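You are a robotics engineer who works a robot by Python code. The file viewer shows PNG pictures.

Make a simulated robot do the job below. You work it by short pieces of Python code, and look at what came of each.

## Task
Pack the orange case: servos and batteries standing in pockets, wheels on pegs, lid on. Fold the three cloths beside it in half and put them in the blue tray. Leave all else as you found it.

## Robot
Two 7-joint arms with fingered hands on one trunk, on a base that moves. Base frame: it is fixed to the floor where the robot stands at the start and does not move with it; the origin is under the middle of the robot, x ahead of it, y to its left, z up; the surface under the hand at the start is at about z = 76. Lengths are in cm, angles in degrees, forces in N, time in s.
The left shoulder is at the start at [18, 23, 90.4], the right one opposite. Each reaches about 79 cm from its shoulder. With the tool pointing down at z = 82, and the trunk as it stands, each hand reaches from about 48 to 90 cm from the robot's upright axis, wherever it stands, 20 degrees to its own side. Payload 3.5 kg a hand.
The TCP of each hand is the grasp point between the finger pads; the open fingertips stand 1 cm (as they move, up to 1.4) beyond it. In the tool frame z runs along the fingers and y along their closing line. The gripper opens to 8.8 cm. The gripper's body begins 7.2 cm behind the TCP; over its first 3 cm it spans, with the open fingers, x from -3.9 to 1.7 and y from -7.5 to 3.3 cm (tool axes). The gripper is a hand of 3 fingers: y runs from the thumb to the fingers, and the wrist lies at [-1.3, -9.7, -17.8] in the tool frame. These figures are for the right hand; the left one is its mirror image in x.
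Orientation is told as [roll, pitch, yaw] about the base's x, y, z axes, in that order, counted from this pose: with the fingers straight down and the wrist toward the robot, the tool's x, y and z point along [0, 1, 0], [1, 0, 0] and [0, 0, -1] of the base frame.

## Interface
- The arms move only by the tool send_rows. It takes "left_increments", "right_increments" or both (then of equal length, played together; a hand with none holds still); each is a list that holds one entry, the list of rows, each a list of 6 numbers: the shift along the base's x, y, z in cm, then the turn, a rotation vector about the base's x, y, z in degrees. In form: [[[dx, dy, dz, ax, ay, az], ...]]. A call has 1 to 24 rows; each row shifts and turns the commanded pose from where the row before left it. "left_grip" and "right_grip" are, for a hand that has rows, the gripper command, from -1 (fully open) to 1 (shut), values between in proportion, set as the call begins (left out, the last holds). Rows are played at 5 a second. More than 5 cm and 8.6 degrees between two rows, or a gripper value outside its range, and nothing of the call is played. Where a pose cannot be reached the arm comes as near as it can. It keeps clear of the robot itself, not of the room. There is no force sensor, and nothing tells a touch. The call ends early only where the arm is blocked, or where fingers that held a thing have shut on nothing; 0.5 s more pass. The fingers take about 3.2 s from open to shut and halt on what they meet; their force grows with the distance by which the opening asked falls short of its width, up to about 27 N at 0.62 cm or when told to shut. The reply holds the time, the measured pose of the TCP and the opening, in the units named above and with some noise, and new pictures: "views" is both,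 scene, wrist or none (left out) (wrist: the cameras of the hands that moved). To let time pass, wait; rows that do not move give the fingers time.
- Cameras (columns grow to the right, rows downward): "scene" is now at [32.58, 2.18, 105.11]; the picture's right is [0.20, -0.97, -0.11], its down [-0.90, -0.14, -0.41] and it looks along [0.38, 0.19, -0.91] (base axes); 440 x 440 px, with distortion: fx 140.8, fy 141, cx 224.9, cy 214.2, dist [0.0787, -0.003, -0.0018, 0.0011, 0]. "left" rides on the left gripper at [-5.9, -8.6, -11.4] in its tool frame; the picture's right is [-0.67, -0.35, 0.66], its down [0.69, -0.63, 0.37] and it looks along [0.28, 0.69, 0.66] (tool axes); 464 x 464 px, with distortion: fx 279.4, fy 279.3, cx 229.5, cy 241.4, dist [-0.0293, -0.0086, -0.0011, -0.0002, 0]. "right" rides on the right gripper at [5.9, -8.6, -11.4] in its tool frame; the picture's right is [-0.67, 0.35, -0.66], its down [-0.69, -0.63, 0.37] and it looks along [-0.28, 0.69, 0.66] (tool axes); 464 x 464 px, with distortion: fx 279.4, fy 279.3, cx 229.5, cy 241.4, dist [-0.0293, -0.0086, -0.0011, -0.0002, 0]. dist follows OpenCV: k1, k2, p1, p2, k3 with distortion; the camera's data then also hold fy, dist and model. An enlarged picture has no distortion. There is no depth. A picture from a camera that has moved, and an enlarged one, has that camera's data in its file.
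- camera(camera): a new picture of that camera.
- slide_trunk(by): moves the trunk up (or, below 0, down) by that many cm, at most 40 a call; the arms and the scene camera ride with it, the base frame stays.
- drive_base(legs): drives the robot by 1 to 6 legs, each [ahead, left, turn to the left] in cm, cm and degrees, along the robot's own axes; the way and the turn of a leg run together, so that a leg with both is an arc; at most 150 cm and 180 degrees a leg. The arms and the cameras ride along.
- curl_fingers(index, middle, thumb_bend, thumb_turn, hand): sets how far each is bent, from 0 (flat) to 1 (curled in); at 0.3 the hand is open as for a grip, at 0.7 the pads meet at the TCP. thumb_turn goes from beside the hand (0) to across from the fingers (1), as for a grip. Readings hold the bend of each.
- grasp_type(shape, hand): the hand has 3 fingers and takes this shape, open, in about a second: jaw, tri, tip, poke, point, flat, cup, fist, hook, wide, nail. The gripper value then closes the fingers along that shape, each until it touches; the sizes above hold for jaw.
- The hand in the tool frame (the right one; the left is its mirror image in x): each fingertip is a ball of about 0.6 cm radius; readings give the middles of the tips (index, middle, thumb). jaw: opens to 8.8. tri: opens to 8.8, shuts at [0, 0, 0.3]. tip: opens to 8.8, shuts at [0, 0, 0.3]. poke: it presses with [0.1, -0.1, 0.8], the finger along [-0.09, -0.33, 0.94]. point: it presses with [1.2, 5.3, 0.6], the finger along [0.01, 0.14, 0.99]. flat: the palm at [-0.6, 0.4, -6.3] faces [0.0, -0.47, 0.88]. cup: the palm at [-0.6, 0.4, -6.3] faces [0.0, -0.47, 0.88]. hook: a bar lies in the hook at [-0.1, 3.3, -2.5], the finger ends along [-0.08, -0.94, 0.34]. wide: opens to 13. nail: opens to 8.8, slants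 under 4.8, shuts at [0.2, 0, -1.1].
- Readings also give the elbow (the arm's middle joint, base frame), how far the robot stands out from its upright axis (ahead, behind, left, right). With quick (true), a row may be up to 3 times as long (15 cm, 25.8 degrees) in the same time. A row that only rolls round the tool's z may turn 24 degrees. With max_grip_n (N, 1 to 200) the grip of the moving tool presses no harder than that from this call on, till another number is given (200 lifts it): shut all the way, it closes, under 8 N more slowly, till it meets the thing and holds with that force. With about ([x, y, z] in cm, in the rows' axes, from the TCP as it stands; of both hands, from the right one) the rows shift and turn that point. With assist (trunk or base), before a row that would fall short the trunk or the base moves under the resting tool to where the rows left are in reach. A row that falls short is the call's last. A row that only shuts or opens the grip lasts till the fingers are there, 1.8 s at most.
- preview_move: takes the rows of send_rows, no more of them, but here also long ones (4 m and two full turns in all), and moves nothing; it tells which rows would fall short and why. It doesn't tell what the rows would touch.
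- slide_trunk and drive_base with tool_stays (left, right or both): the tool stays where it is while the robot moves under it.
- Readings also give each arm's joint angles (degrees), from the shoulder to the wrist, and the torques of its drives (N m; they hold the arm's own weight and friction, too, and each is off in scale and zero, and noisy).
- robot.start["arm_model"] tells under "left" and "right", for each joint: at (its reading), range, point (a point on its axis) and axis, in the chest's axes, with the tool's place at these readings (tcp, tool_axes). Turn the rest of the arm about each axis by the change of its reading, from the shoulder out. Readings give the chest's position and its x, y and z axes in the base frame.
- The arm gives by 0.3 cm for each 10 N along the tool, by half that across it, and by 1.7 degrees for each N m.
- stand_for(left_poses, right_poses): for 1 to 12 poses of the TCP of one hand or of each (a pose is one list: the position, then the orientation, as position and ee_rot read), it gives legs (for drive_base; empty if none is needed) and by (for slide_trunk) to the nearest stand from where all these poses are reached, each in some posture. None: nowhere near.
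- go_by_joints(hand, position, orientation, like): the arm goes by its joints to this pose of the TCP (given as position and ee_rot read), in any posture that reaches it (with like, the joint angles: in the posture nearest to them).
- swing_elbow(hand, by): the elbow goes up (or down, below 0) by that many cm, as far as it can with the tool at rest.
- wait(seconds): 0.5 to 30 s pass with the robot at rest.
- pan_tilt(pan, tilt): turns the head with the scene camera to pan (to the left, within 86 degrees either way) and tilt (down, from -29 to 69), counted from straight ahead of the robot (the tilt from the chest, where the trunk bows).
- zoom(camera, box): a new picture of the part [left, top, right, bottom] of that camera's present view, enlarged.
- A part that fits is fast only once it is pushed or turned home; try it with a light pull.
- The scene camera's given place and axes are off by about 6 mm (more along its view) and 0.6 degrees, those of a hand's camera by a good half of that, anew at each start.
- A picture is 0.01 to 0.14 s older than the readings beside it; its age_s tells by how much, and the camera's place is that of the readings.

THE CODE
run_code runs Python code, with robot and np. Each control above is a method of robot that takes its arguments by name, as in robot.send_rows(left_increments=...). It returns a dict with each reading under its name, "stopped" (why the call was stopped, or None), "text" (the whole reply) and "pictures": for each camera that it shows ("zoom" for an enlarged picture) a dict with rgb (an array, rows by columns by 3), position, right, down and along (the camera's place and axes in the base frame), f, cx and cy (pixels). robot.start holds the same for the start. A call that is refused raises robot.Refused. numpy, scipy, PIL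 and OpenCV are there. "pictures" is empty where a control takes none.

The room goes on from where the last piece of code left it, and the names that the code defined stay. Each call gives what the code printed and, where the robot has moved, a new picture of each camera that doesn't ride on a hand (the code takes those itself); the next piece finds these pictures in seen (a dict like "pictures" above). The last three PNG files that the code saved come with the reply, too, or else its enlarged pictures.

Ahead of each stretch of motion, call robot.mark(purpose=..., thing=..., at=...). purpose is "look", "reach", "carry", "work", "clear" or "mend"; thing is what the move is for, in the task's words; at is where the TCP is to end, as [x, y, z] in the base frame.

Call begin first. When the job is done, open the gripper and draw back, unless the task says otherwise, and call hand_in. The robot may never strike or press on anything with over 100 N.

Request:
begin()

```text
The code runs in /workdir/runs/start0.
time: 0.0
left_position: [48.89, 21.9, 99.31]
left_ee_rot: [0.0, 0.1, 0.1]
left_grip_width: 8.76
left_shape: jaw
left_bend: [0.3, 0.3, 0.3, 0.97]
left_fingertips: [[-0.5, 4.91, 0.2], [0.87, 4.99, 0.31], [0.0, -5.01, 0.09]]
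left_joint angles: [135.0, 89.9, -50.0, 122.9, 147.0, -131.0, 113.6]
left_joint torques: [7.58, -0.12, 4.1, -3.58, -0.18, -0.15, 0.05]
left_elbow: [32.0, 47.2, 102.1]
right_position: [47.63, -12.27, 101.56]
right_ee_rot: [0.0, 0.1, 0.0]
right_grip_width: 8.76
right_shape: jaw
right_bend: [0.3, 0.3, 0.3, 0.97]
right_fingertips: [[0.5, 4.99, 0.24], [-0.84, 5.08, 0.3], [-0.01, -5.03, 0.13]]
right_joint angles: [156.2, 74.1, -68.9, 118.2, -122.9, 127.6, -146.1]
right_joint torques: [7.26, -0.44, 4.26, -4.0, -0.43, -0.23, -0.03]
right_elbow: [35.0, -40.4, 108.6]
trunk travel left (down, up): [-1.3, 44.2]
robot x, y, heading: [-0.37, 0.04, -0.0]
stands out: [55.0, 25.0, 54.0, 47.0]
chest position: [12.17, 0.03, 91.1]
chest axes: [[0.871, -0.0002, -0.4912], [0.0, 1.0, -0.0004], [0.4912, 0.0003, 0.871]]
head pan, tilt: [13.5, 37.1]
at 0 s; pictures: scene
```

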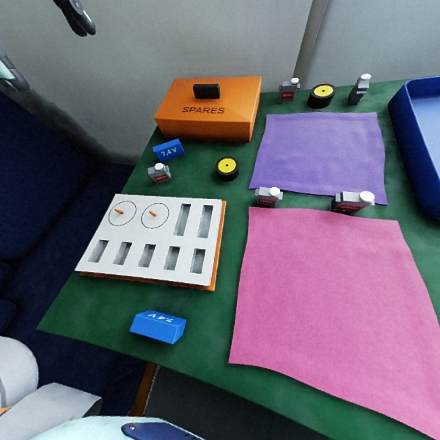

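```python
import numpy as np, cv2, json
from PIL import Image
print(robot.start.keys())
for k,v in robot.start.items():
    if k not in ('pictures','text'): print(k, v)
p=robot.start['pictures']['scene']
print({k:v for k,v in p.items() if k!='rgb'})
Image.fromarray(p['rgb']).resize((1320,1320),Image.LANCZOS).save('s0.png')
```

```text
dict_keys(['stopped', 'text', 'time', 'left_position', 'left_ee_rot', 'left_grip_width', 'left_shape', 'left_bend', 'left_fingertips', 'left_joint angles', 'left_joint torques', 'left_elbow', 'right_position', 'right_ee_rot', 'right_grip_width', 'right_shape', 'right_bend', 'right_fingertips', 'right_joint angles', 'right_joint torques', 'right_elbow', 'trunk travel left (down, up)', 'robot x, y, heading', 'stands out', 'chest position', 'chest axes', 'head pan, tilt', 'pictures', 'arm_model'])
stopped None
time 0.0
left_position [48.89, 21.9, 99.31]
left_ee_rot [0.0, 0.1, 0.1]
left_grip_width 8.76
left_shape jaw
left_bend [0.3, 0.3, 0.3, 0.97]
left_fingertips [[-0.5, 4.91, 0.2], [0.87, 4.99, 0.31], [0.0, -5.01, 0.09]]
left_joint angles [135.0, 89.9, -50.0, 122.9, 147.0, -131.0, 113.6]
left_joint torques [7.58, -0.12, 4.1, -3.58, -0.18, -0.15, 0.05]
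left_elbow [32.0, 47.2, 102.1]
right_position [47.63, -12.27, 101.56]
right_ee_rot [0.0, 0.1, 0.0]
right_grip_width 8.76
right_shape jaw
right_bend [0.3, 0.3, 0.3, 0.97]
right_fingertips [[0.5, 4.99, 0.24], [-0.84, 5.08, 0.3], [-0.01, -5.03, 0.13]]
right_joint angles [156.2, 74.1, -68.9, 118.2, -122.9, 127.6, -146.1]
right_joint torques [7.26, -0.44, 4.26, -4.0, -0.43, -0.23, -0.03]
right_elbow [35.0, -40.4, 108.6]
trunk travel left (down, up) [-1.3, 44.2]
robot x, y, heading [-0.37, 0.04, -0.0]
stands out [55.0, 25.0, 54.0, 47.0]
chest position [12.17, 0.03, 91.1]
chest axes [[0.871, -0.0002, -0.4912], [0.0, 1.0, -0.0004], [0.4912, 0.0003, 0.871]]
head pan, tilt [13.5, 37.1]
arm_model {'left': {'at': [134.98, 89.85, -50.0, 122.94, 146.97, -131.04, 113.6], 'range': [[-66.0, 170.0], [-23.0, 147.0], [-147.0, 147.0], [2.0, 144.0], [-164.0, 164.0], [-164.0, 164.0], [-172.0, 172.0]], 'point': [[4.04, 17.27, -1.01], [5.43, 23.0, 2.25], [7.31, 30.68, 6.63], [11.86, 47.13, 19.33], [11.88, 40.28, 26.06], [10.63, 23.06, 34.98], [15.68, 23.07, 32.8]], 'axis': [[0.0017, -0.9552, -0.2958], [-0.7103, -0.2094, 0.672], [-0.2081, -0.8496, -0.4847], [0.9764, -0.1508, -0.1549], [0.064, 0.8862, -0.459], [-0.7743, 0.3458, -0.53], [-0.9181, -0.0016, 0.3964]], 'slides': [False, False, False, False, False, False, False], 'tcp': [27.85, 21.82, 24.32], 'tool_axes': [[-0.0016, 1.0, 0.0005], [0.8691, 0.0011, 0.4947], [0.4947, 0.0012, -0.8691]]}, 'right': {'at': [156.18, 74.06, -68.86, 118.18, -122.88, 127.56, -146.12], 'range': [[-66.0, 170.0], [-23.0, 147.0], [-147.0, 147.0], [2.0, 144.0], [-164.0, 164.0], [-164.0, 164.0], [-172.0, 172.0]], 'point': [[4.04, -17.33, -1.02], [4.83, -22.95, 2.63], [6.79, -28.84, 9.19], [11.31, -40.46, 26.43], [10.76, -32.31, 31.47], [8.46, -13.63, 36.31], [13.5, -13.62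, 34.12]], 'axis': [[-0.0014, -0.9554, 0.2952], [0.9169, -0.119, -0.381], [0.217, -0.6525, 0.726], [-0.976, -0.1588, 0.149], [-0.1184, 0.9613, 0.2489], [0.2667, 0.7193, -0.6415], [0.9176, 0.0007, -0.3975]], 'slides': [False, False, False, False, False, False, False], 'tcp': [25.66, -12.35, 25.63], 'tool_axes': [[-0.0006, 1.0, 0.0003], [0.8697, 0.0004, 0.4936], [0.4936, 0.0005, -0.8697]]}}
{'position': array([ 32.58,   2.18, 105.11]), 'right': array([ 0.2033, -0.9724, -0.1143]), 'down': array([-0.9029, -0.141 , -0.4061]), 'along': array([ 0.3788,  0.1857, -0.9067]), 'f': 140.8, 'cx': 224.9, 'cy': 214.2, 'fy': 141.0, 'dist': array([ 0.0787, -0.003 , -0.0018,  0.0011,  0.    ]), 'model': 'radial', 'age_s': 0.041}
at 0 s; pictures: s0.png
```

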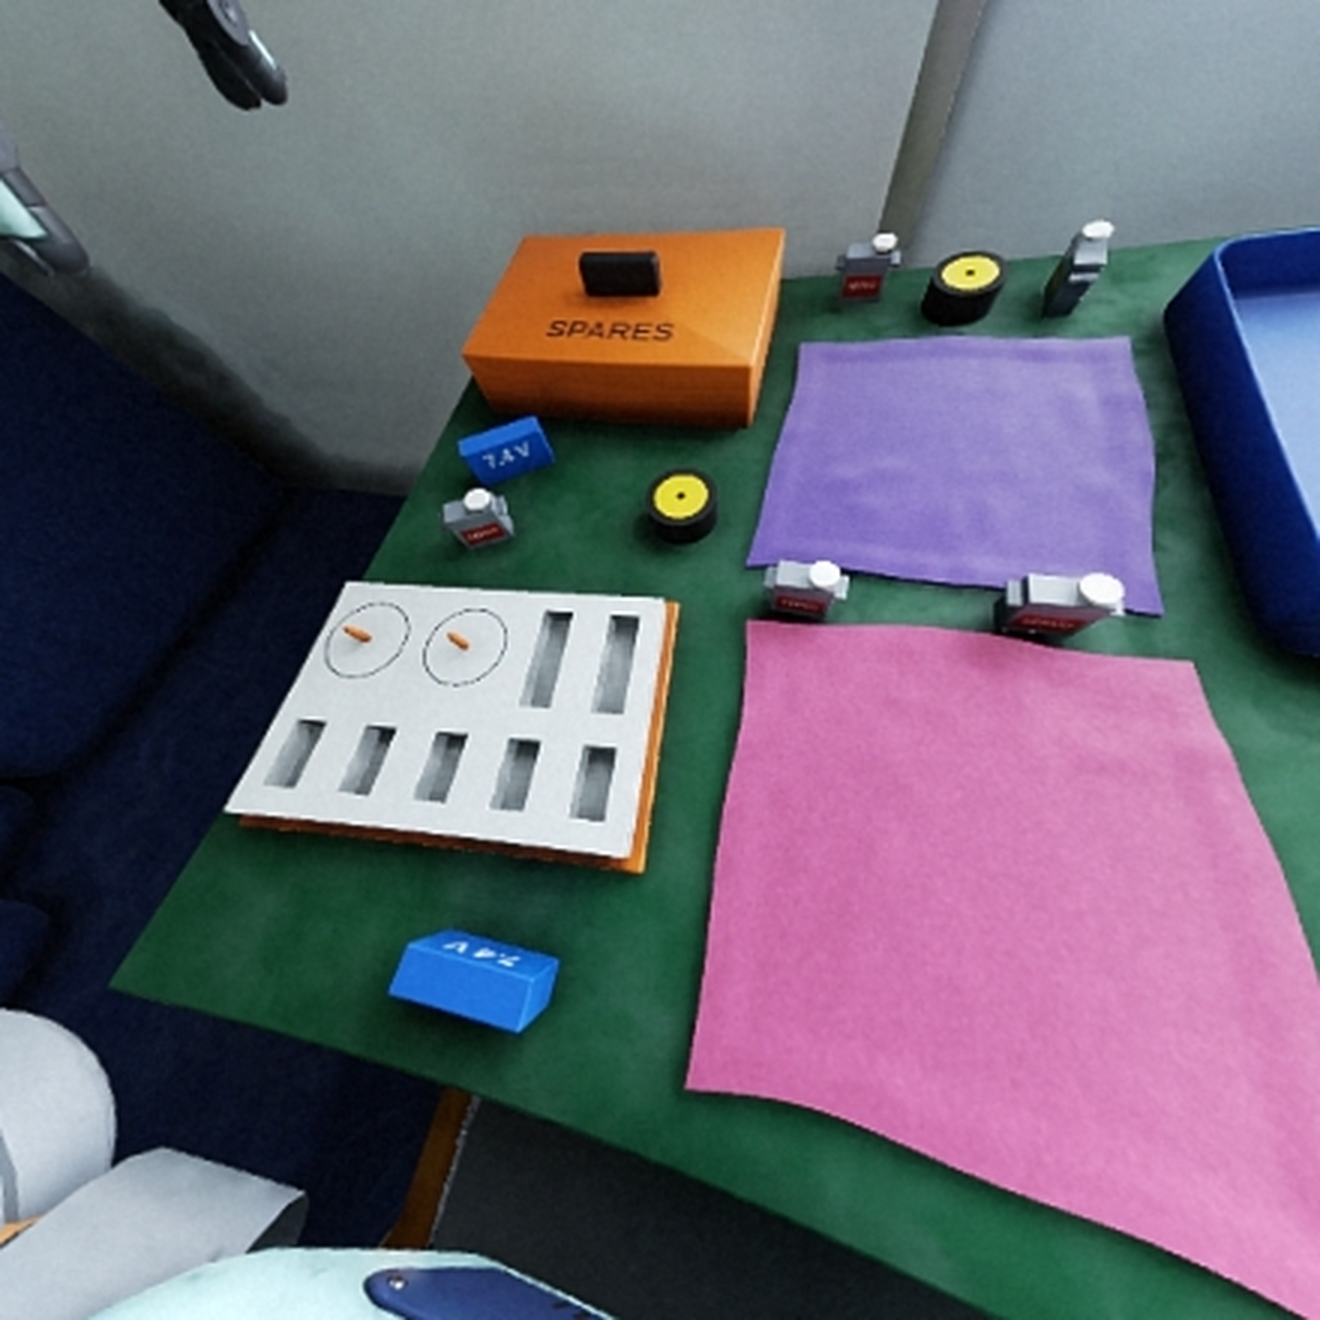

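```python
S0=robot.start['pictures']['scene']
def save(p,name,scale=2):
    im=Image.fromarray(p['rgb']); im=im.resize((im.width*scale,im.height*scale),Image.LANCZOS); im.save(name)
L0=robot.camera(camera='left')['pictures']['left']
R0=robot.camera(camera='right')['pictures']['right']
save(L0,'l0.png');save(R0,'r0.png')
for p in (L0,R0): print({k:v for k,v in p.items() if k!='rgb'})
```

```text
{'position': array([ 40.27,  15.93, 110.64]), 'right': array([-0.3494, -0.671 , -0.6541]), 'down': array([-0.6314,  0.6843, -0.3648]), 'along': array([ 0.6923,  0.2855, -0.6627]), 'f': 279.4, 'cx': 229.5, 'cy': 241.4, 'fy': 279.3, 'dist': array([-0.0293, -0.0086, -0.0011, -0.0002,  0.    ]), 'model': 'radial', 'age_s': 0.029}
{'position': array([ 39.13,  -6.43, 113.01]), 'right': array([ 0.3512, -0.6687,  0.6554]), 'down': array([-0.6305, -0.6864, -0.3624]), 'along': array([ 0.6922, -0.2859, -0.6627]), 'f': 279.4, 'cx': 229.5, 'cy': 241.4, 'fy': 279.3, 'dist': array([-0.0293, -0.0086, -0.0011, -0.0002,  0.    ]), 'model': 'radial', 'age_s': 0.036}
at 0 s; pictures: l0.png, r0.png
```

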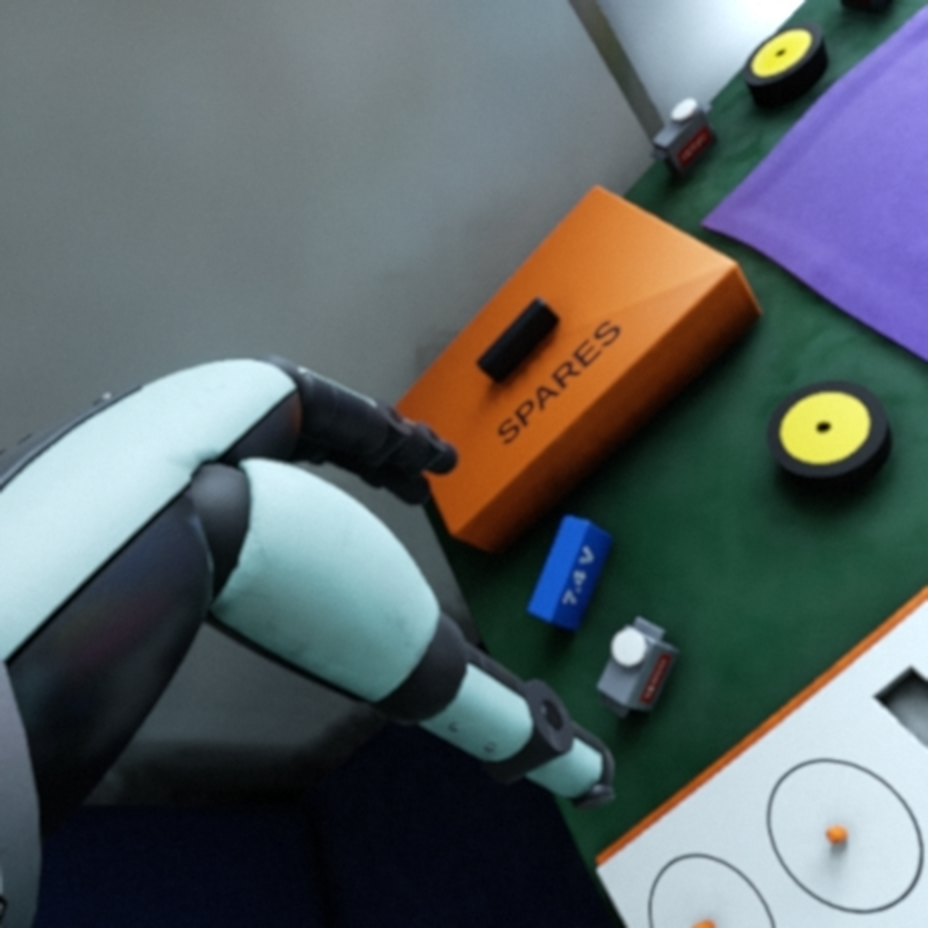

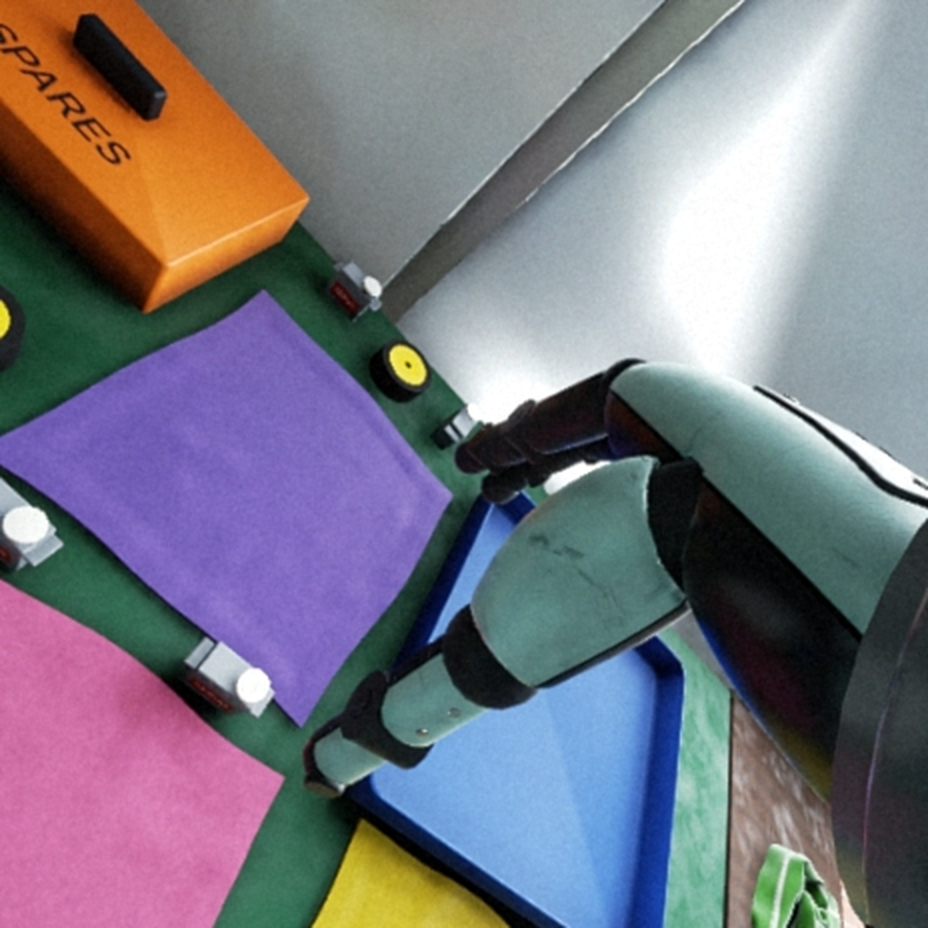

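```python
Z={}
def zoom(cam,box,name,show=True):
    p=robot.zoom(camera=cam,box=box)['pictures']['zoom']
    Z[name]=p
    if show: Image.fromarray(p['rgb']).save(name+'.png')
    return p
p=zoom('scene',[70,160,240,330],'zcase')
print({k:v for k,v in p.items() if k!='rgb'},p['rgb'].shape)
zoom('scene',[135,60,275,200],'zlid')
zoom('scene',[240,60,400,220],'zpur')
```

```text
{'position': array([ 32.58,   2.18, 105.11]), 'right': array([ 0.2033, -0.9724, -0.1143]), 'down': array([-0.9029, -0.141 , -0.4061]), 'along': array([ 0.3788,  0.1857, -0.9067]), 'f': 377.6, 'cx': 392.5, 'cy': 143.0, 'age_s': 0.041} (440, 440, 3)
at 0 s; pictures: zcase.png, zlid.png, zpur.png
```

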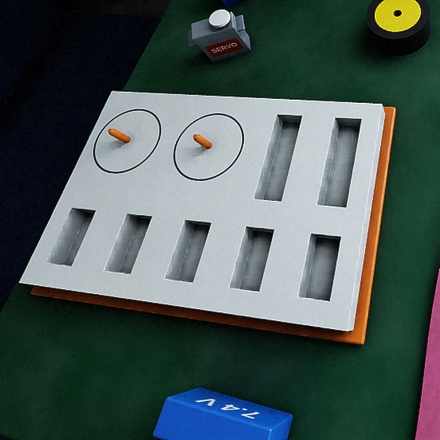

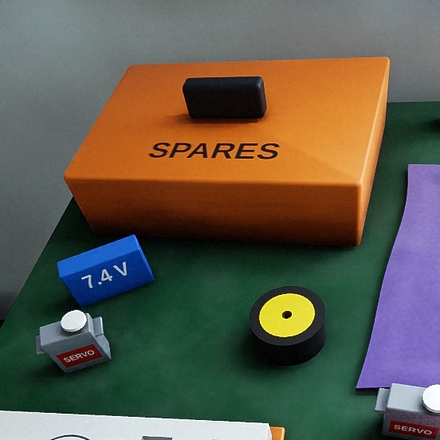

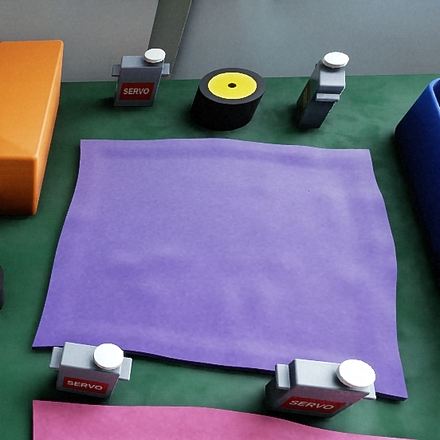

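```python
def ray(p,u,v):
    u=np.asarray(u,float);v=np.asarray(v,float)
    if 'dist' in p and p['dist'] is not None:
        K=np.array([[p['f'],0,p['cx']],[0,p.get('fy',p['f']),p['cy']],[0,0,1.]])
        q=cv2.undistortPointsIter(np.array([[[u,v]]],float),K,np.array(p['dist'],float),None,None,(cv2.TERM_CRITERIA_COUNT|cv2.TERM_CRITERIA_EPS,100,1e-9))[0,0]
    else:
        q=np.array([(u-p['cx'])/p['f'],(v-p['cy'])/p.get('fy',p['f'])])
    d=q[0]*np.array(p['right'])+q[1]*np.array(p['down'])+np.array(p['along'])
    return np.array(p['position'],float),d/np.linalg.norm(d)
def onz(p,u,v,z):
    o,d=ray(p,u,v); return o+d*(z-o[2])/d[2]
def proj(p,X):
    X=np.atleast_2d(np.array(X,float))-np.array(p['position'])
    c=np.stack([X@np.array(p['right']),X@np.array(p['down']),X@np.array(p['along'])],1)
    x=c[:,0]/c[:,2];y=c[:,1]/c[:,2]
    if 'dist' in p and p['dist'] is not None:
        k1,k2,p1,p2,k3=p['dist'];r2=x*x+y*y
        s=1+k1*r2+k2*r2**2+k3*r2**3
        x,y=x*s+2*p1*x*y+p2*(r2+2*x*x),y*s+p1*(r2+2*y*y)+2*p2*x*y
    return np.stack([x*p['f']+p['cx'],y*p.get('fy',p['f'])+p['cy']],1)
def tri(obs):
    A=np.zeros((3,3));b=np.zeros(3);rs=[]
    for p,u,v in obs:
        o,d=ray(p,u,v);M=np.eye(3)-np.outer(d,d);A+=M;b+=M@o;rs.append((o,M))
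    X=np.linalg.solve(A,b)
    return X,[round(float(np.linalg.norm(M@(X-o))),2) for o,M in rs]
np.set_printoptions(precision=2,suppress=True,linewidth=160)
from PIL import ImageDraw
def grid(p,name,scale=2,step=20,pts=None):
    im=Image.fromarray(p['rgb']); im=im.resize((im.width*scale,im.height*scale),Image.LANCZOS)
    d=ImageDraw.Draw(im)
    if pts is not None:
        for u,v in pts:
            u=(u+.5)*scale;v=(v+.5)*scale
            d.line([u-5,v,u+5,v],fill=(255,0,0));d.line([u,v-5,u,v+5],fill=(255,0,0))
    im.save(name)
def mosaic(names,out,cols=2,scale=1):
    ims=[Image.fromarray(Z[n]['rgb']) for n in names]
    w=max(i.width for i in ims)*scale;h=max(i.height for i in ims)*scale
    rows=(len(ims)+cols-1)//cols
    M=Image.new('RGB',(w*cols,h*rows))
    for k,i in enumerate(ims): M.paste(i.resize((i.width*scale,i.height*scale),Image.LANCZOS),((k%cols)*w,(k//cols)*h))
    M.save(out)
boxes={'s_A':[123,110,197,184],'s_W1':[190,130,264,204],'s_B':[230,160,304,234],'s_C':[315,160,389,234],'s_D':[255,55,329,129],'s_E':[310,55,384,129],'s_bat2':[120,290,194,364],'s_peg':[100,180,174,254],'s_bp':[160,180,234,254],'s_sp1':[70,220,144,294],'s_sp2':[150,225,224,299],'s_A2':[125,125,199,199]}
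for n,b in boxes.items(): zoom('scene',b,n,False)
mosaic(['s_A2','s_W1','s_B','s_C','s_D','s_E'],'m1.png',3)
mosaic(['s_bat2','s_peg','s_bp','s_sp1','s_sp2'],'m2.png',3)
```

```text
at 0 s; pictures: m1.png, m2.png
```

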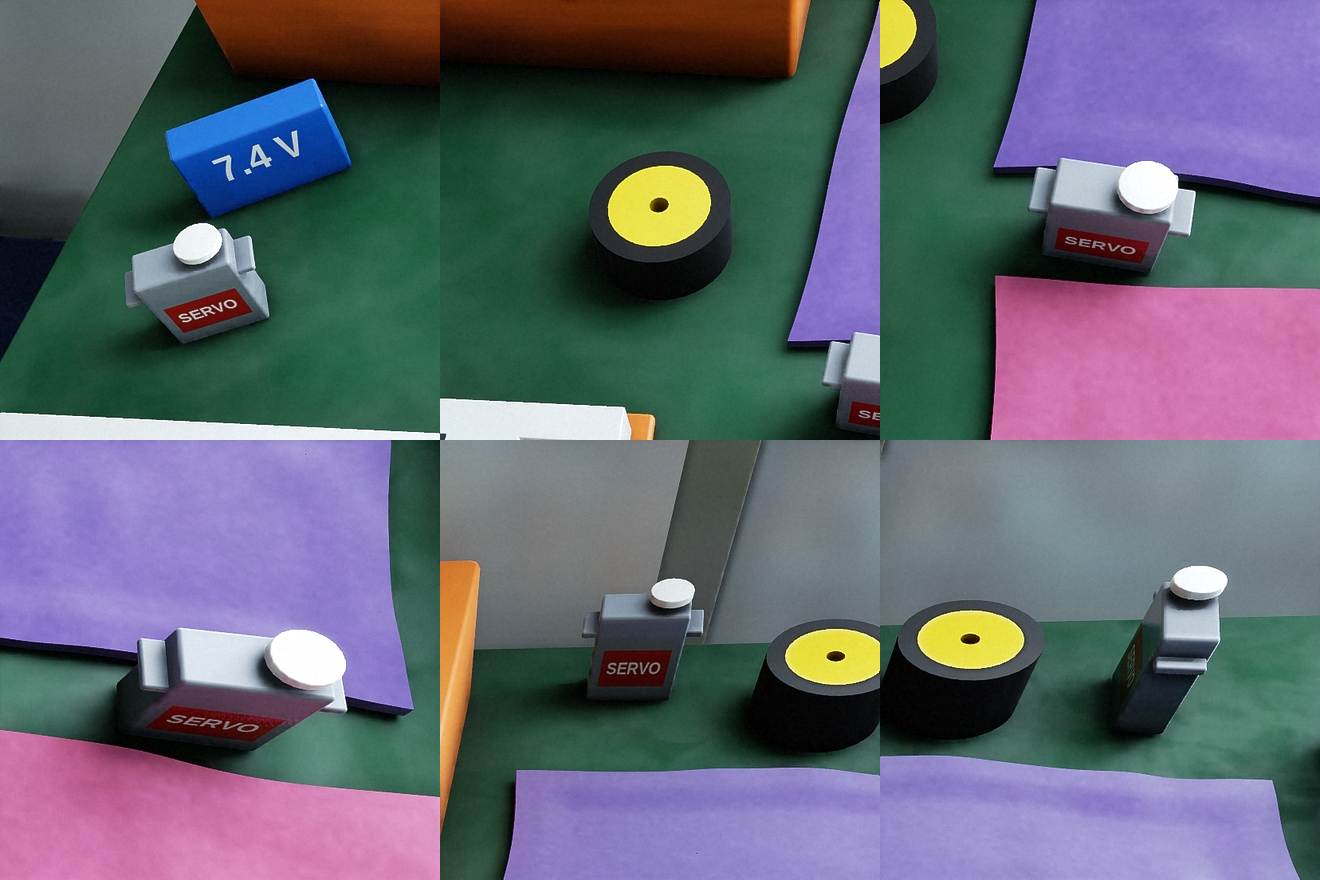

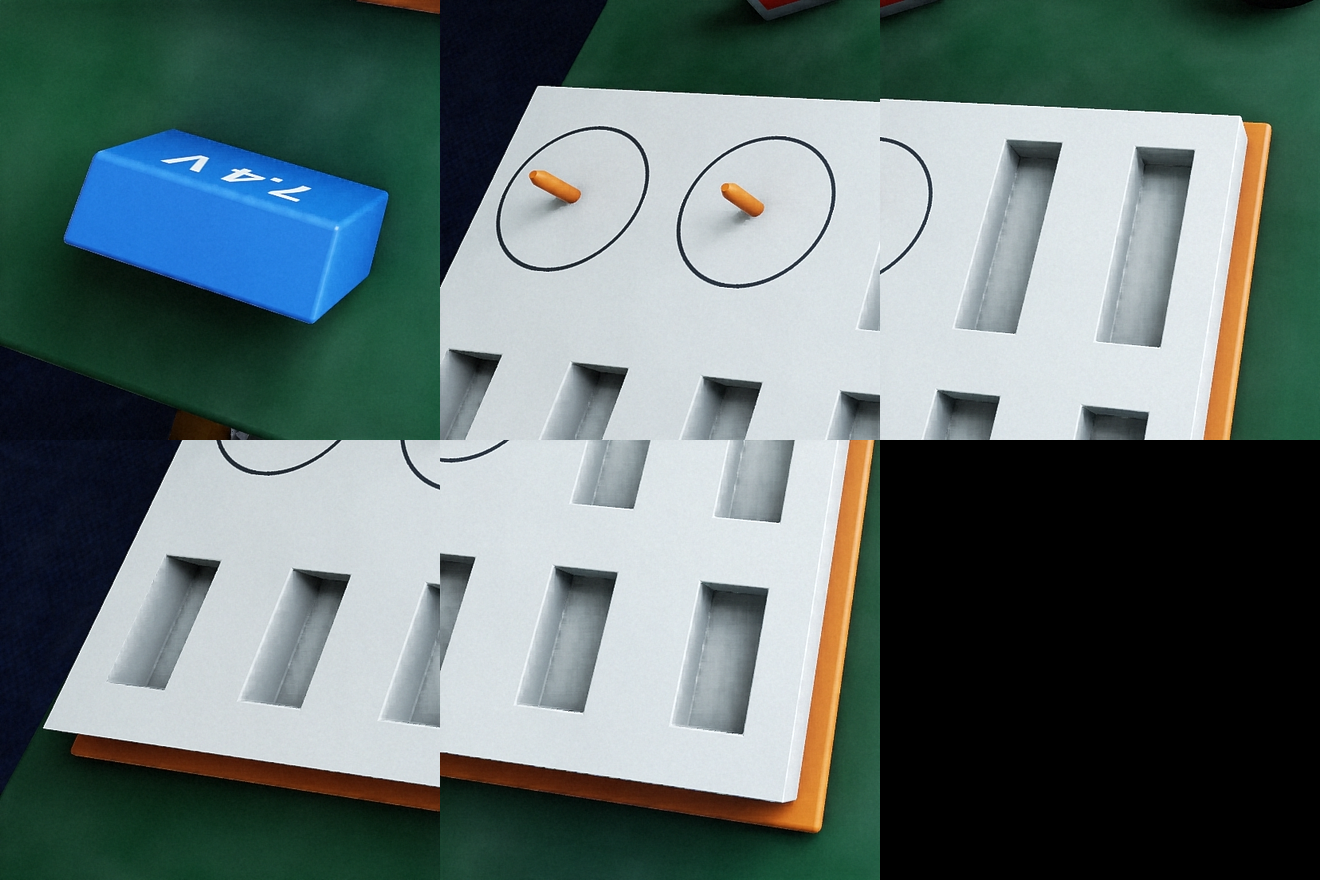

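```python
lb={'l_A':[255,245,375,365],'l_W1':[364,165,464,265],'l_case':[290,290,464,464],'l_far':[310,0,430,120],'l_lid':[190,80,390,280]}
for n,b in lb.items(): zoom('left',b,n,False)
rb={'r_B':[0,220,90,310],'r_C':[75,295,165,385],'r_far':[150,120,260,230],'r_lid':[0,0,170,170]}
for n,b in rb.items(): zoom('right',b,n,False)
mosaic(list(lb),'m1.png',3); mosaic(list(rb),'m2.png',2)
print(Z['l_A']['rgb'].shape)
```

```text
(464, 464, 3)
at 0 s; pictures: m1.png, m2.png
```

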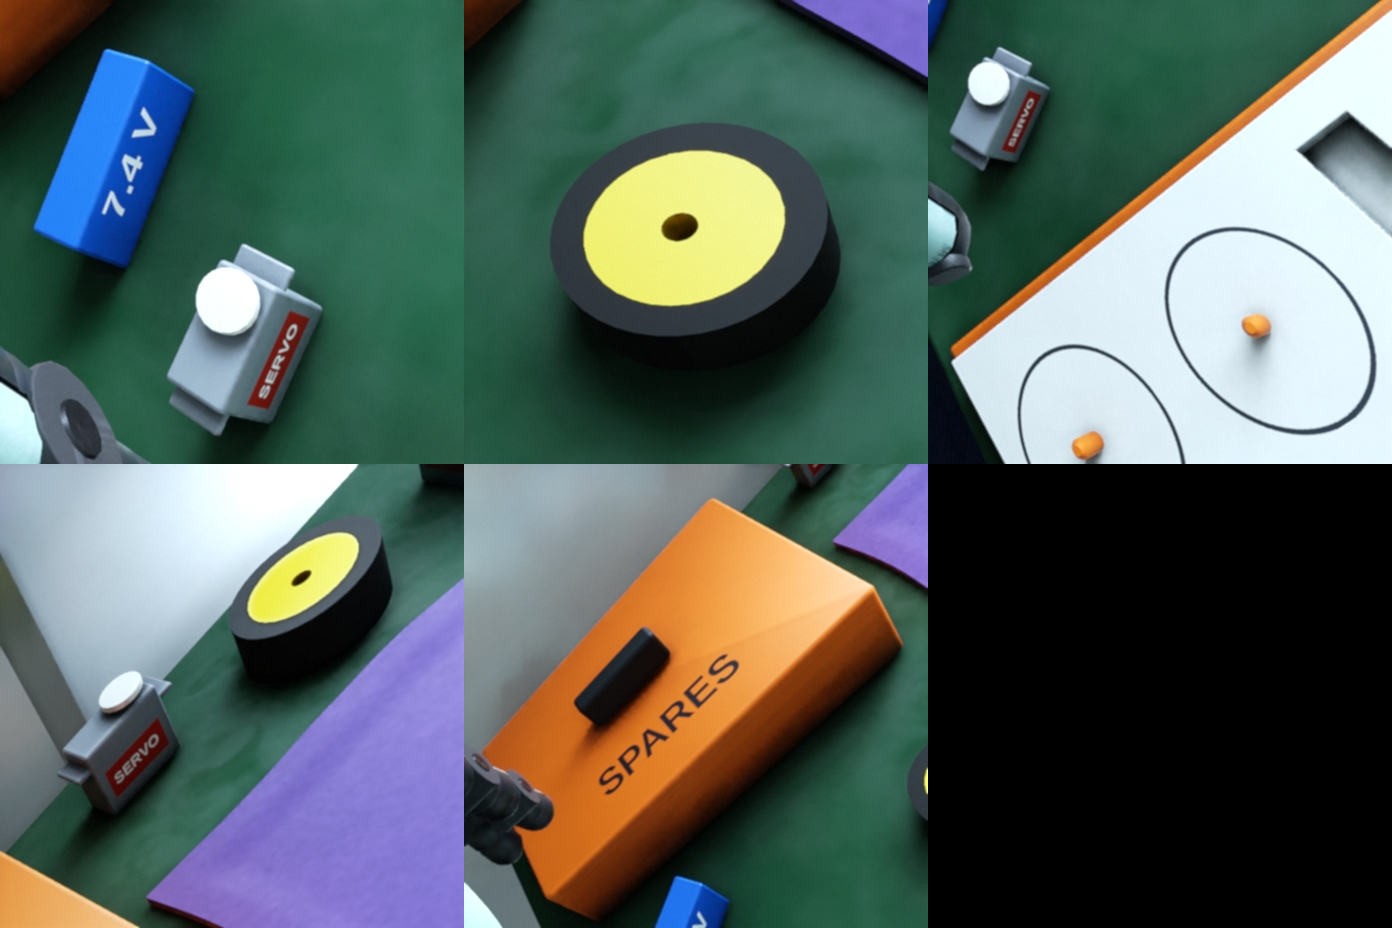

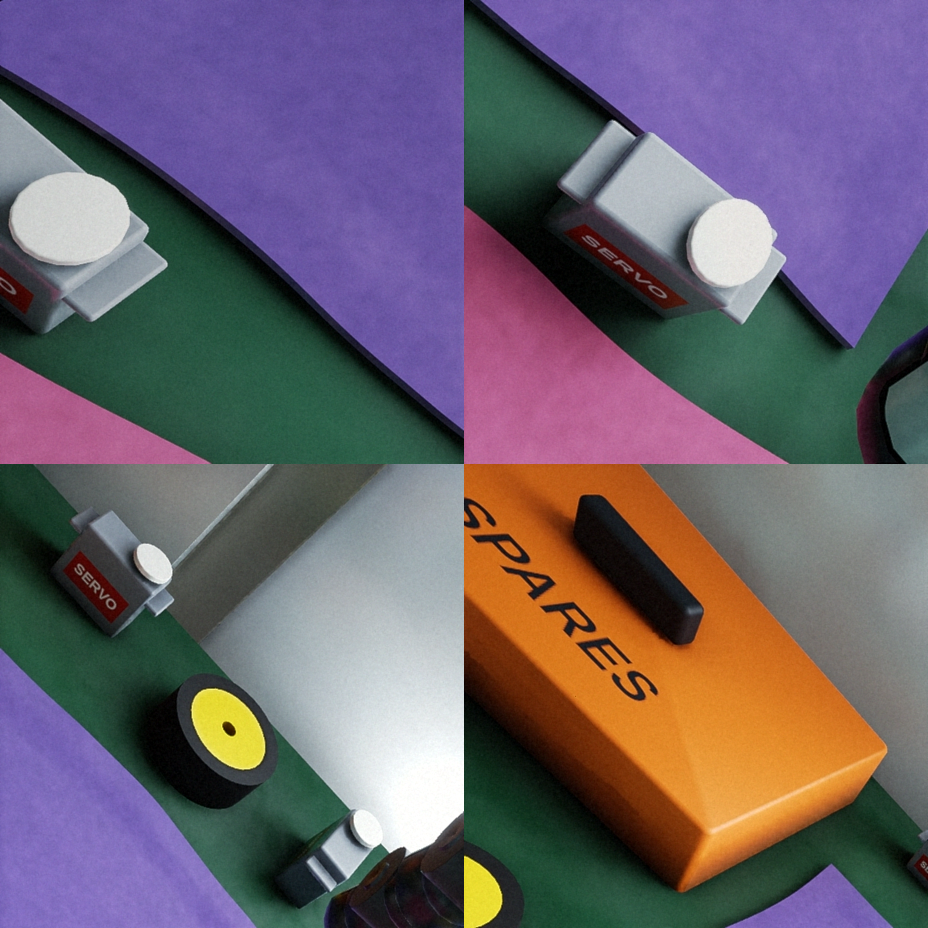

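```python
robot.mark(purpose='look',thing='blue tray and cloths',at=[47.63,-12.27,101.56])
r=robot.pan_tilt(pan=-35,tilt=30)
print(r['text'])
S1=r['pictures']['scene']; save(S1,'s1.png',3)
print({k:v for k,v in S1.items() if k!='rgb'})
```

```text
time: 1.6
left_position: [48.89, 21.89, 99.3]
left_ee_rot: [0.0, 0.1, 0.1]
left_grip_width: 8.76
left_shape: jaw
left_bend: [0.3, 0.3, 0.3, 0.97]
left_fingertips: [[-0.5, 4.91, 0.2], [0.87, 4.99, 0.31], [0.0, -5.01, 0.09]]
left_joint angles: [135.0, 89.8, -50.0, 122.9, 147.0, -131.1, 113.6]
left_joint torques: [7.48, -0.1, 4.14, -3.43, -0.24, -0.12, 0.05]
left_elbow: [32.0, 47.2, 102.1]
right_position: [47.65, -12.26, 101.56]
right_ee_rot: [0.0, 0.2, 0.0]
right_grip_width: 8.76
right_shape: jaw
right_bend: [0.3, 0.3, 0.3, 0.97]
right_fingertips: [[0.5, 4.99, 0.24], [-0.84, 5.08, 0.3], [-0.01, -5.03, 0.13]]
right_joint angles: [156.2, 74.0, -68.9, 118.1, -122.9, 127.6, -146.2]
right_joint torques: [7.37, -0.37, 4.25, -3.96, -0.42, -0.23, 0.0]
right_elbow: [35.0, -40.4, 108.6]
trunk travel left (down, up): [-1.3, 44.2]
robot x, y, heading: [-0.37, 0.04, -0.0]
stands out: [55.0, 25.0, 54.0, 47.0]
chest position: [12.17, 0.03, 91.1]
chest axes: [[0.871, -0.0002, -0.4912], [0.0, 1.0, -0.0003], [0.4912, 0.0003, 0.871]]
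head pan, tilt: [-34.9, 30.0]
{'position': array([ 32.23,  -5.43, 106.65]), 'right': array([-0.5 , -0.82,  0.28]), 'down': array([-0.78,  0.29, -0.55]), 'along': array([ 0.37, -0.5 , -0.78]), 'f': 140.8, 'cx': 224.9, 'cy': 214.2, 'fy': 141.0, 'dist': array([ 0.08, -0.  , -0.  ,  0.  ,  0.  ]), 'model': 'radial', 'age_s': 0.04}
at 2 s; pictures: scene, s1.png
```

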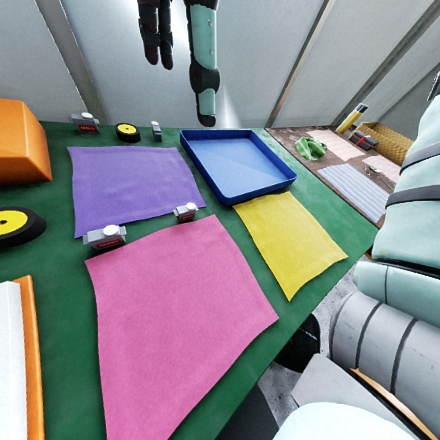

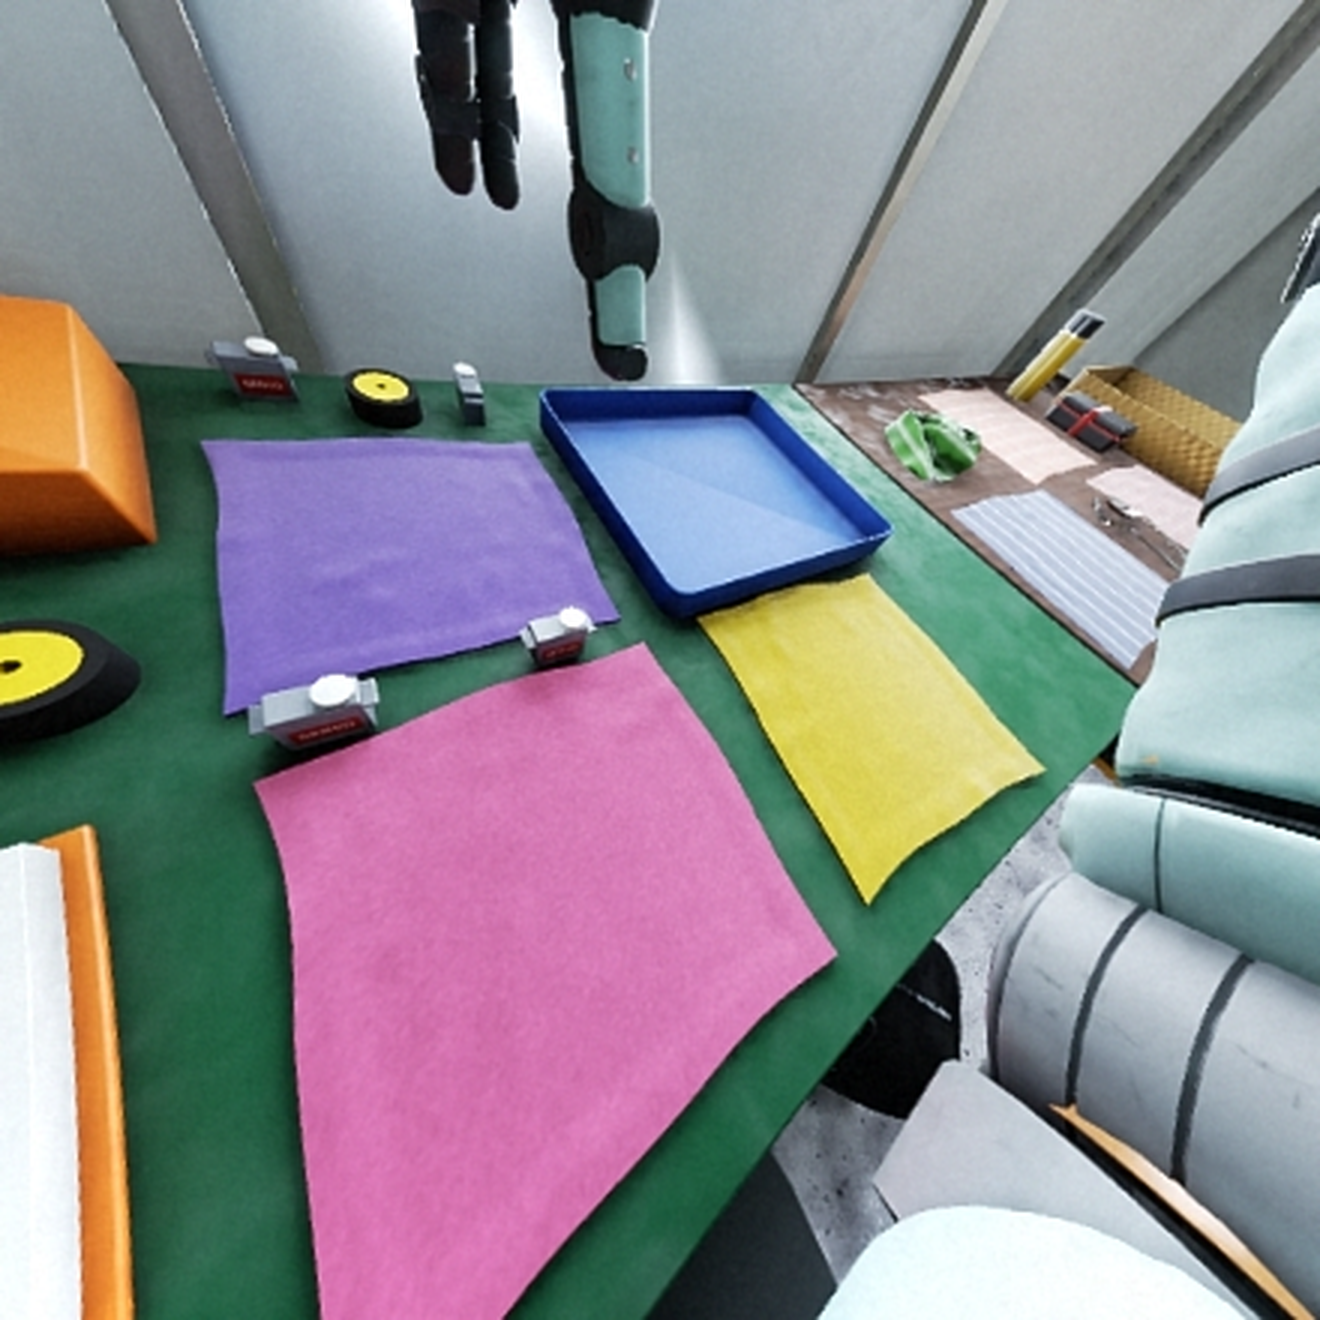

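```python
b2={'t_tray':[170,105,310,245],'t_yel':[220,175,360,315],'t_B':[65,200,139,274],'t_C':[150,175,224,249],'t_D':[55,90,129,164],'t_E':[105,95,179,169]}
for n,b in b2.items(): zoom('scene',b,n,False)
mosaic(list(b2),'m1.png',3)
# triangulate
print('W1 hole',tri([(Z['s_W1'],659-440,204),(Z['l_W1'],679-464,227)]))
print('W2 hole',tri([(Z['s_E'],970-880,638-440),(Z['l_far'],301,577-464),(Z['r_far'],229,728-464)]))
print('A horn',tri([(Z['s_A2'],197,241),(Z['l_A'],227,299)]))
print('B horn',tri([(Z['s_B'],1147-880,185),(Z['r_B'],69,216)]))
print('C horn',tri([(Z['s_C'],306,657-440),(Z['r_C'],732-464,241)]))
print('D horn',tri([(Z['s_D'],673-440,591-440),(Z['r_far'],153,562-464),(Z['l_far'],120,690-464)]))
print('E horn',tri([(Z['s_E'],1199-880,580-440),(Z['r_far'],366,827-464)]))
print('pur corner FL',tri([(Z['s_D'],517-440,770-440),(Z['l_far'],148,899-464),(Z['r_lid'],831-464,864-464)]))
print('pur corner NR',tri([(Z['s_C'],413,709-440),(Z['r_C'],854-464,347)]))
print('peg2 tip',tri([(Z['s_peg'],725-440,187),(Z['l_case'],1249-928,326)]))
print('foam corner FL',tri([(Z['s_peg'],538-440,86),(Z['l_case'],951-928,361)]))
print('batpocket FL',tri([(Z['s_bp'],1007-880,140),(Z['l_case'],1297-928,151)]))
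print('batpocket FR',tri([(Z['s_bp'],1062-880,142),(Z['l_case'],1348-928,111)]))
def topview(p,z,x0=15,x1=85,y0=-70,y1=45,s=12):
    xs=x1-np.arange(int((x1-x0)*s))/s; ys=y1-np.arange(int((y1-y0)*s))/s
    X,Y=np.meshgrid(xs,ys,indexing='ij')
    P=np.stack([X.ravel(),Y.ravel(),np.full(X.size,z)],1)
    uv=proj(p,P).astype(np.float32)
    dep=(P-np.array(p['position']))@np.array(p['along'])
    c=(P-np.array(p['position'])); ang=dep/np.linalg.norm(c,axis=1)
    uv[ang<0.35]=-10
    return cv2.remap(p['rgb'],uv[:,0].reshape(X.shape),uv[:,1].reshape(X.shape),cv2.INTER_CUBIC)
def topgrid(img,name,x0=15,x1=85,y0=-70,y1=45,s=12,step=10):
    im=Image.fromarray(img);d=ImageDraw.Draw(im,'RGBA')
    for x in np.arange(np.ceil(x0/step)*step,x1,step):
        d.line([0,(x1-x)*s,im.width,(x1-x)*s],fill=(255,255,255,90));d.text((2,(x1-x)*s),f'{x:g}',fill=(255,255,0))
    for y in np.arange(np.ceil(y0/step)*step,y1,step):
        d.line([(y1-y)*s,0,(y1-y)*s,im.height],fill=(255,255,255,90));d.text(((y1-y)*s+2,2),f'{y:g}',fill=(255,255,0))
    im.save(name)
a=topview(S0,76);b=topview(S1,76)
a[:,int((45+10)*12):]=b[:,int((45+10)*12):]
topgrid(a,'top.png')
```

```text
W1 hole (array([55.41,  9.4 , 79.92]), [0.1, 0.1])
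W2 hole (array([ 79.53, -10.36,  80.29]), [0.16, 0.06, 0.17])
A horn (array([52.13, 24.53, 81.36]), [0.18, 0.18])
B horn (array([48.75, -1.34, 81.13]), [0.01, 0.01])
C horn (array([ 49.12, -15.16,  81.55]), [0.02, 0.02])
D horn (array([81.5 , -3.29, 81.81]), [0.17, 0.18, 0.1])
E horn (array([ 79.58, -17.49,  82.1 ]), [0.15, 0.15])
pur corner FL (array([74.95,  2.27, 78.19]), [0.16, 0.04, 0.12])
pur corner NR (array([ 49.85, -20.13,  78.4 ]), [0.03, 0.03])
peg2 tip (array([40.93, 21.86, 81.32]), [0.18, 0.18])
foam corner FL (array([44.66, 33.43, 79.21]), [0.23, 0.23])
batpocket FL (array([44.35, 17.08, 79.58]), [0.12, 0.12])
batpocket FR (array([44.51, 14.95, 79.72]), [0.11, 0.11])
at 2 s; pictures: m1.png, top.png
```

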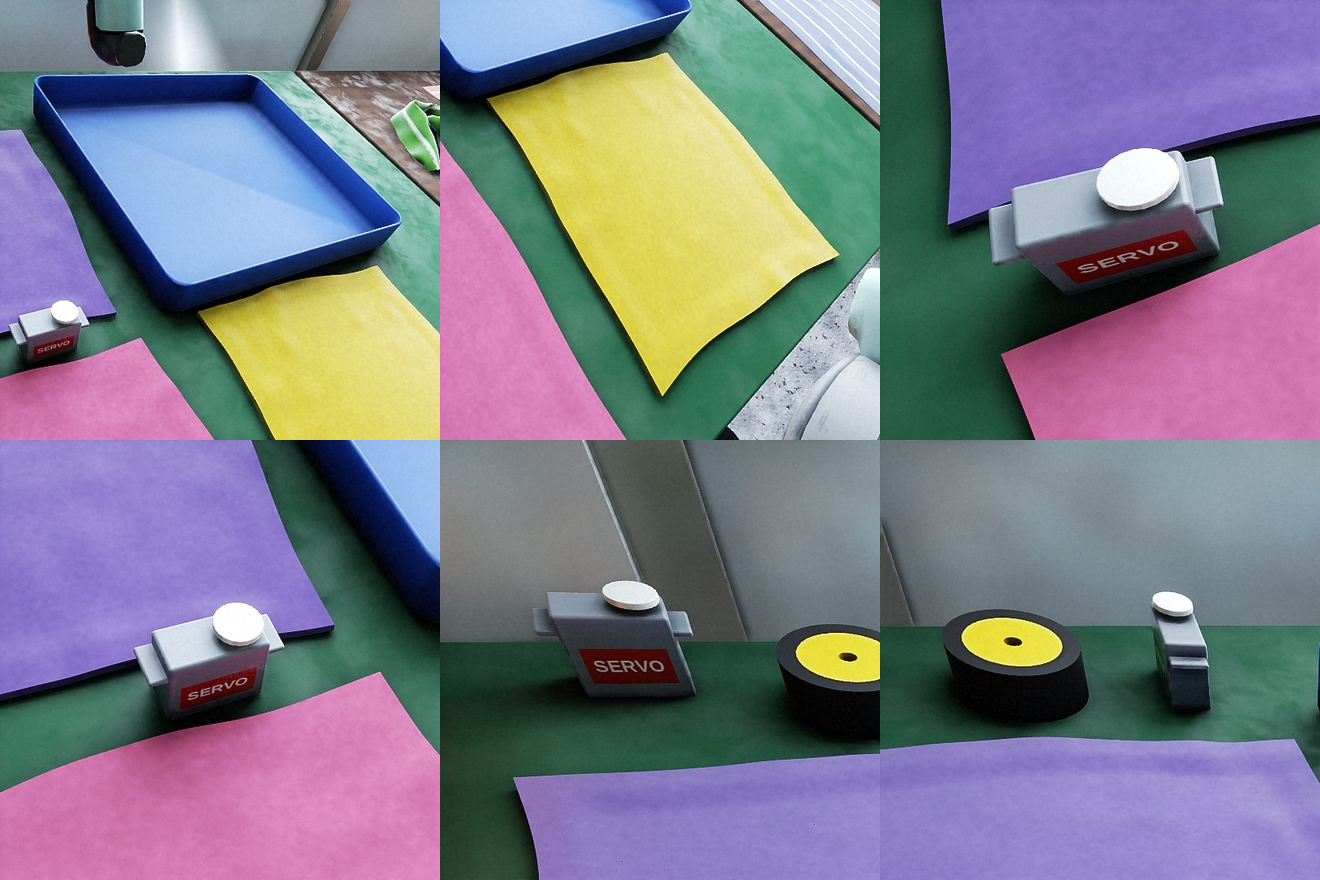

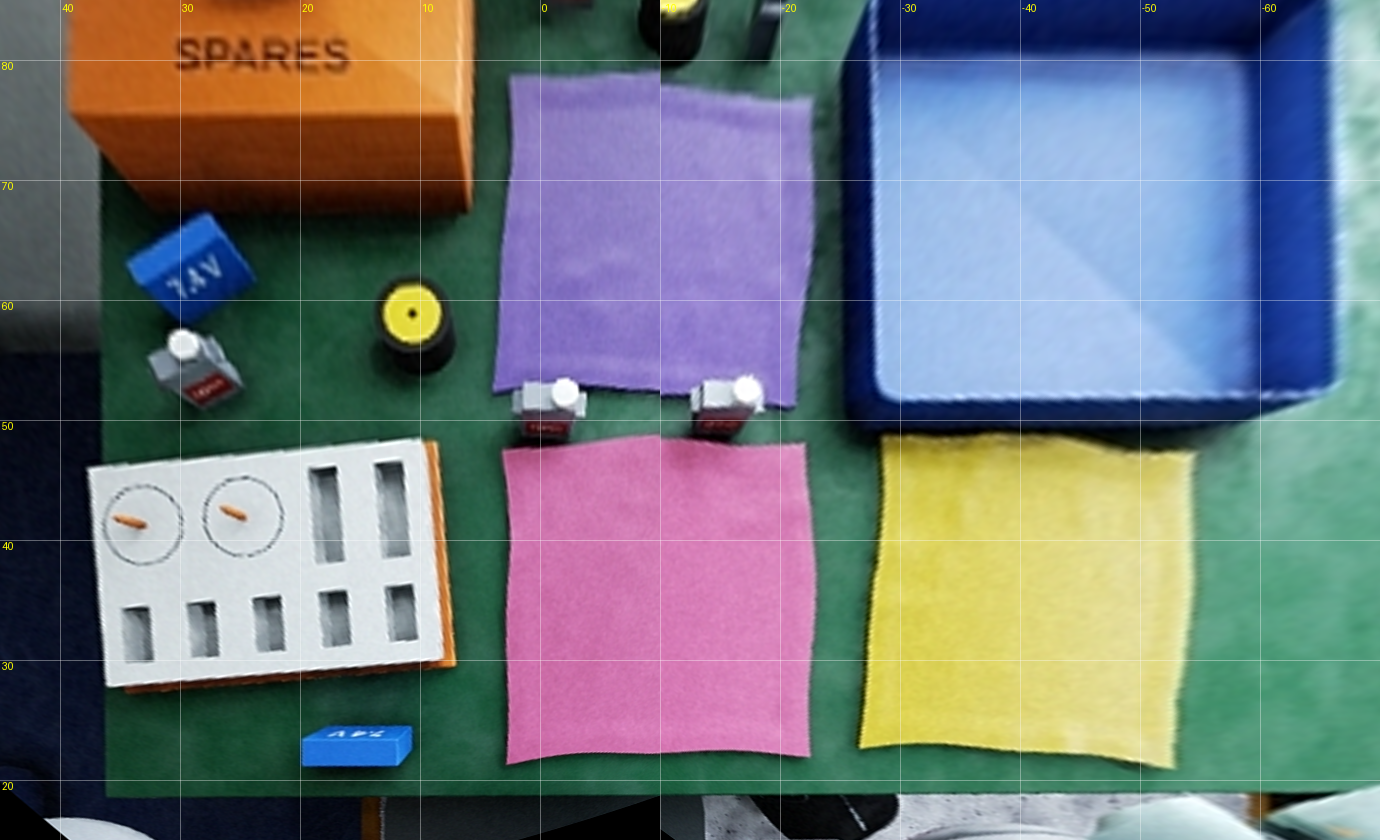

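```python
zf=79.4
for n,pts in {'s_peg':[(98,86),(133,196),(316,210)],'s_bp':[(361,116),(127,140),(182,142),(136,333),(74,329),(256,147),(315,150),(281,347),(215,343)],
 's_sp1':[(43,288),(167,115),(220,121),(164,250),(107,244),(294,129),(350,135),(301,269),(240,262)],'s_sp2':[(343,362),(115,125),(178,132),(143,274),(76,266),(261,141),(328,149),(303,294),(231,286)]}.items():
    print(n,[onz(Z[n],u,v,zf)[:2].round(2).tolist() for u,v in pts])
from scipy.spatial.transform import Rotation as Rot
R_ref=np.array([[0,1,0],[1,0,0],[0,0,-1.]]).T
def Rof(rpy): return Rot.from_euler('xyz',rpy,degrees=True).as_matrix()@R_ref
def rpyof(R): return Rot.from_matrix(R@R_ref.T).as_euler('xyz',degrees=True)
AM=robot.start['arm_model']
def fk_chest(hand,q):
    m=AM[hand];R=np.eye(3);t=np.zeros(3);pts=[];axs=[]
    for i in range(7):
        a=np.array(m['axis'][i]);a=a/np.linalg.norm(a);p=np.array(m['point'][i])
        pts.append(R@p+t);axs.append(R@a)
        Ri=Rot.from_rotvec(a*np.radians(q[i]-m['at'][i])).as_matrix()
        t=R@(p-Ri@p)+t;R=R@Ri
    return R@np.array(m['tcp'])+t,R@np.array(m['tool_axes']).T,np.array(pts),np.array(axs)
def fk(hand,q,st):
    C=np.array(st['chest axes']).T;c=np.array(st['chest position'])
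    t,R,p,a=fk_chest(hand,q);return C@t+c,C@R,p@C.T+c,a@C.T
st=r
for h in ('left','right'):
    t,R,p,a=fk(h,st[h+'_joint angles'],st);print(t,rpyof(R),p[[1,3,5]])
def sf(**k):
    o=robot.stand_for(**k);return o['text']
print(sf(right_poses=[[78.6,-17.3,80,0,0,80],[78.6,-17.3,86,0,0,80]]))
print(sf(left_poses=[[81.5,-2.3,80,0,0,0],[81.5,-2.3,86,0,0,0]]))
print(sf(right_poses=[[81.5,-2.3,80,0,0,0],[81.5,-2.3,86,0,0,0]]))
print(sf(left_poses=[[79.5,-10.4,79,0,0,-30],[79.5,-10.4,85,0,0,-30]]))
print(sf(left_poses=[[31,30,81,0,0,-86],[32,11,81,0,0,-86],[32,11,88,0,0,-86],[41,11,81,0,0,-86]]))
print(sf(left_poses=[[23.5,14,79,0,0,0],[31,30,81,0,0,-86],[32,11,81,0,0,-86],[59,27,79,0,0,-30]]))
print(sf(right_poses=[[31,20,81,0,0,94],[32,11,81,0,0,94],[32,11,88,0,0,94],[49,-14,80,0,0,0]]))
```

```text
s_peg [[44.38, 33.33], [40.18, 29.35], [40.77, 21.98]]
s_bp [[46.51, 8.95], [44.33, 17.24], [44.55, 15.16], [37.52, 14.55], [37.28, 16.7], [44.75, 12.4], [44.94, 10.27], [37.92, 9.68], [37.67, 11.84]]
s_sp1 [[28.32, 32.03], [34.08, 30.99], [34.24, 28.94], [30.15, 28.58], [29.93, 30.65], [34.47, 26.16], [34.64, 24.11], [30.55, 23.72], [30.34, 25.83]]
s_sp2 [[30.34, 7.62], [35.31, 16.51], [35.48, 14.39], [31.33, 14.06], [31.13, 16.18], [35.7, 11.68], [35.86, 9.54], [31.78, 9.2], [31.56, 11.34]]
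[48.38 21.84 98.61] [ 0.08 -0.22  0.03] [[ 18.    23.03  90.39]
 [ 32.01  47.15 102.1 ]
 [ 38.62  23.08 116.36]]
[ 47.12 -12.3  100.83] [-0.03 -0.12  0.03] [[ 17.67 -22.92  91.03]
 [ 35.02 -40.4  108.59]
 [ 37.4  -13.57 118.59]]
legs: [[7.5, 0.0, 0.0], [0.0, 0.0, 30.0]]
by: 10.0
legs: [[0.0, 0.0, -60.0]]
by: 10.0
legs: [[7.5, 0.0, 0.0], [0.0, 0.0, 30.0]]
by: 10.0
legs: [[0.0, 0.0, -60.0]]
by: 10.0
legs: [[-7.5, 0.0, 0.0]]
by: 0.0
legs: [[0.0, 7.5, 0.0]]
by: 20.0
legs: []
by: 10.0
at 2 s; pictures: scene
```

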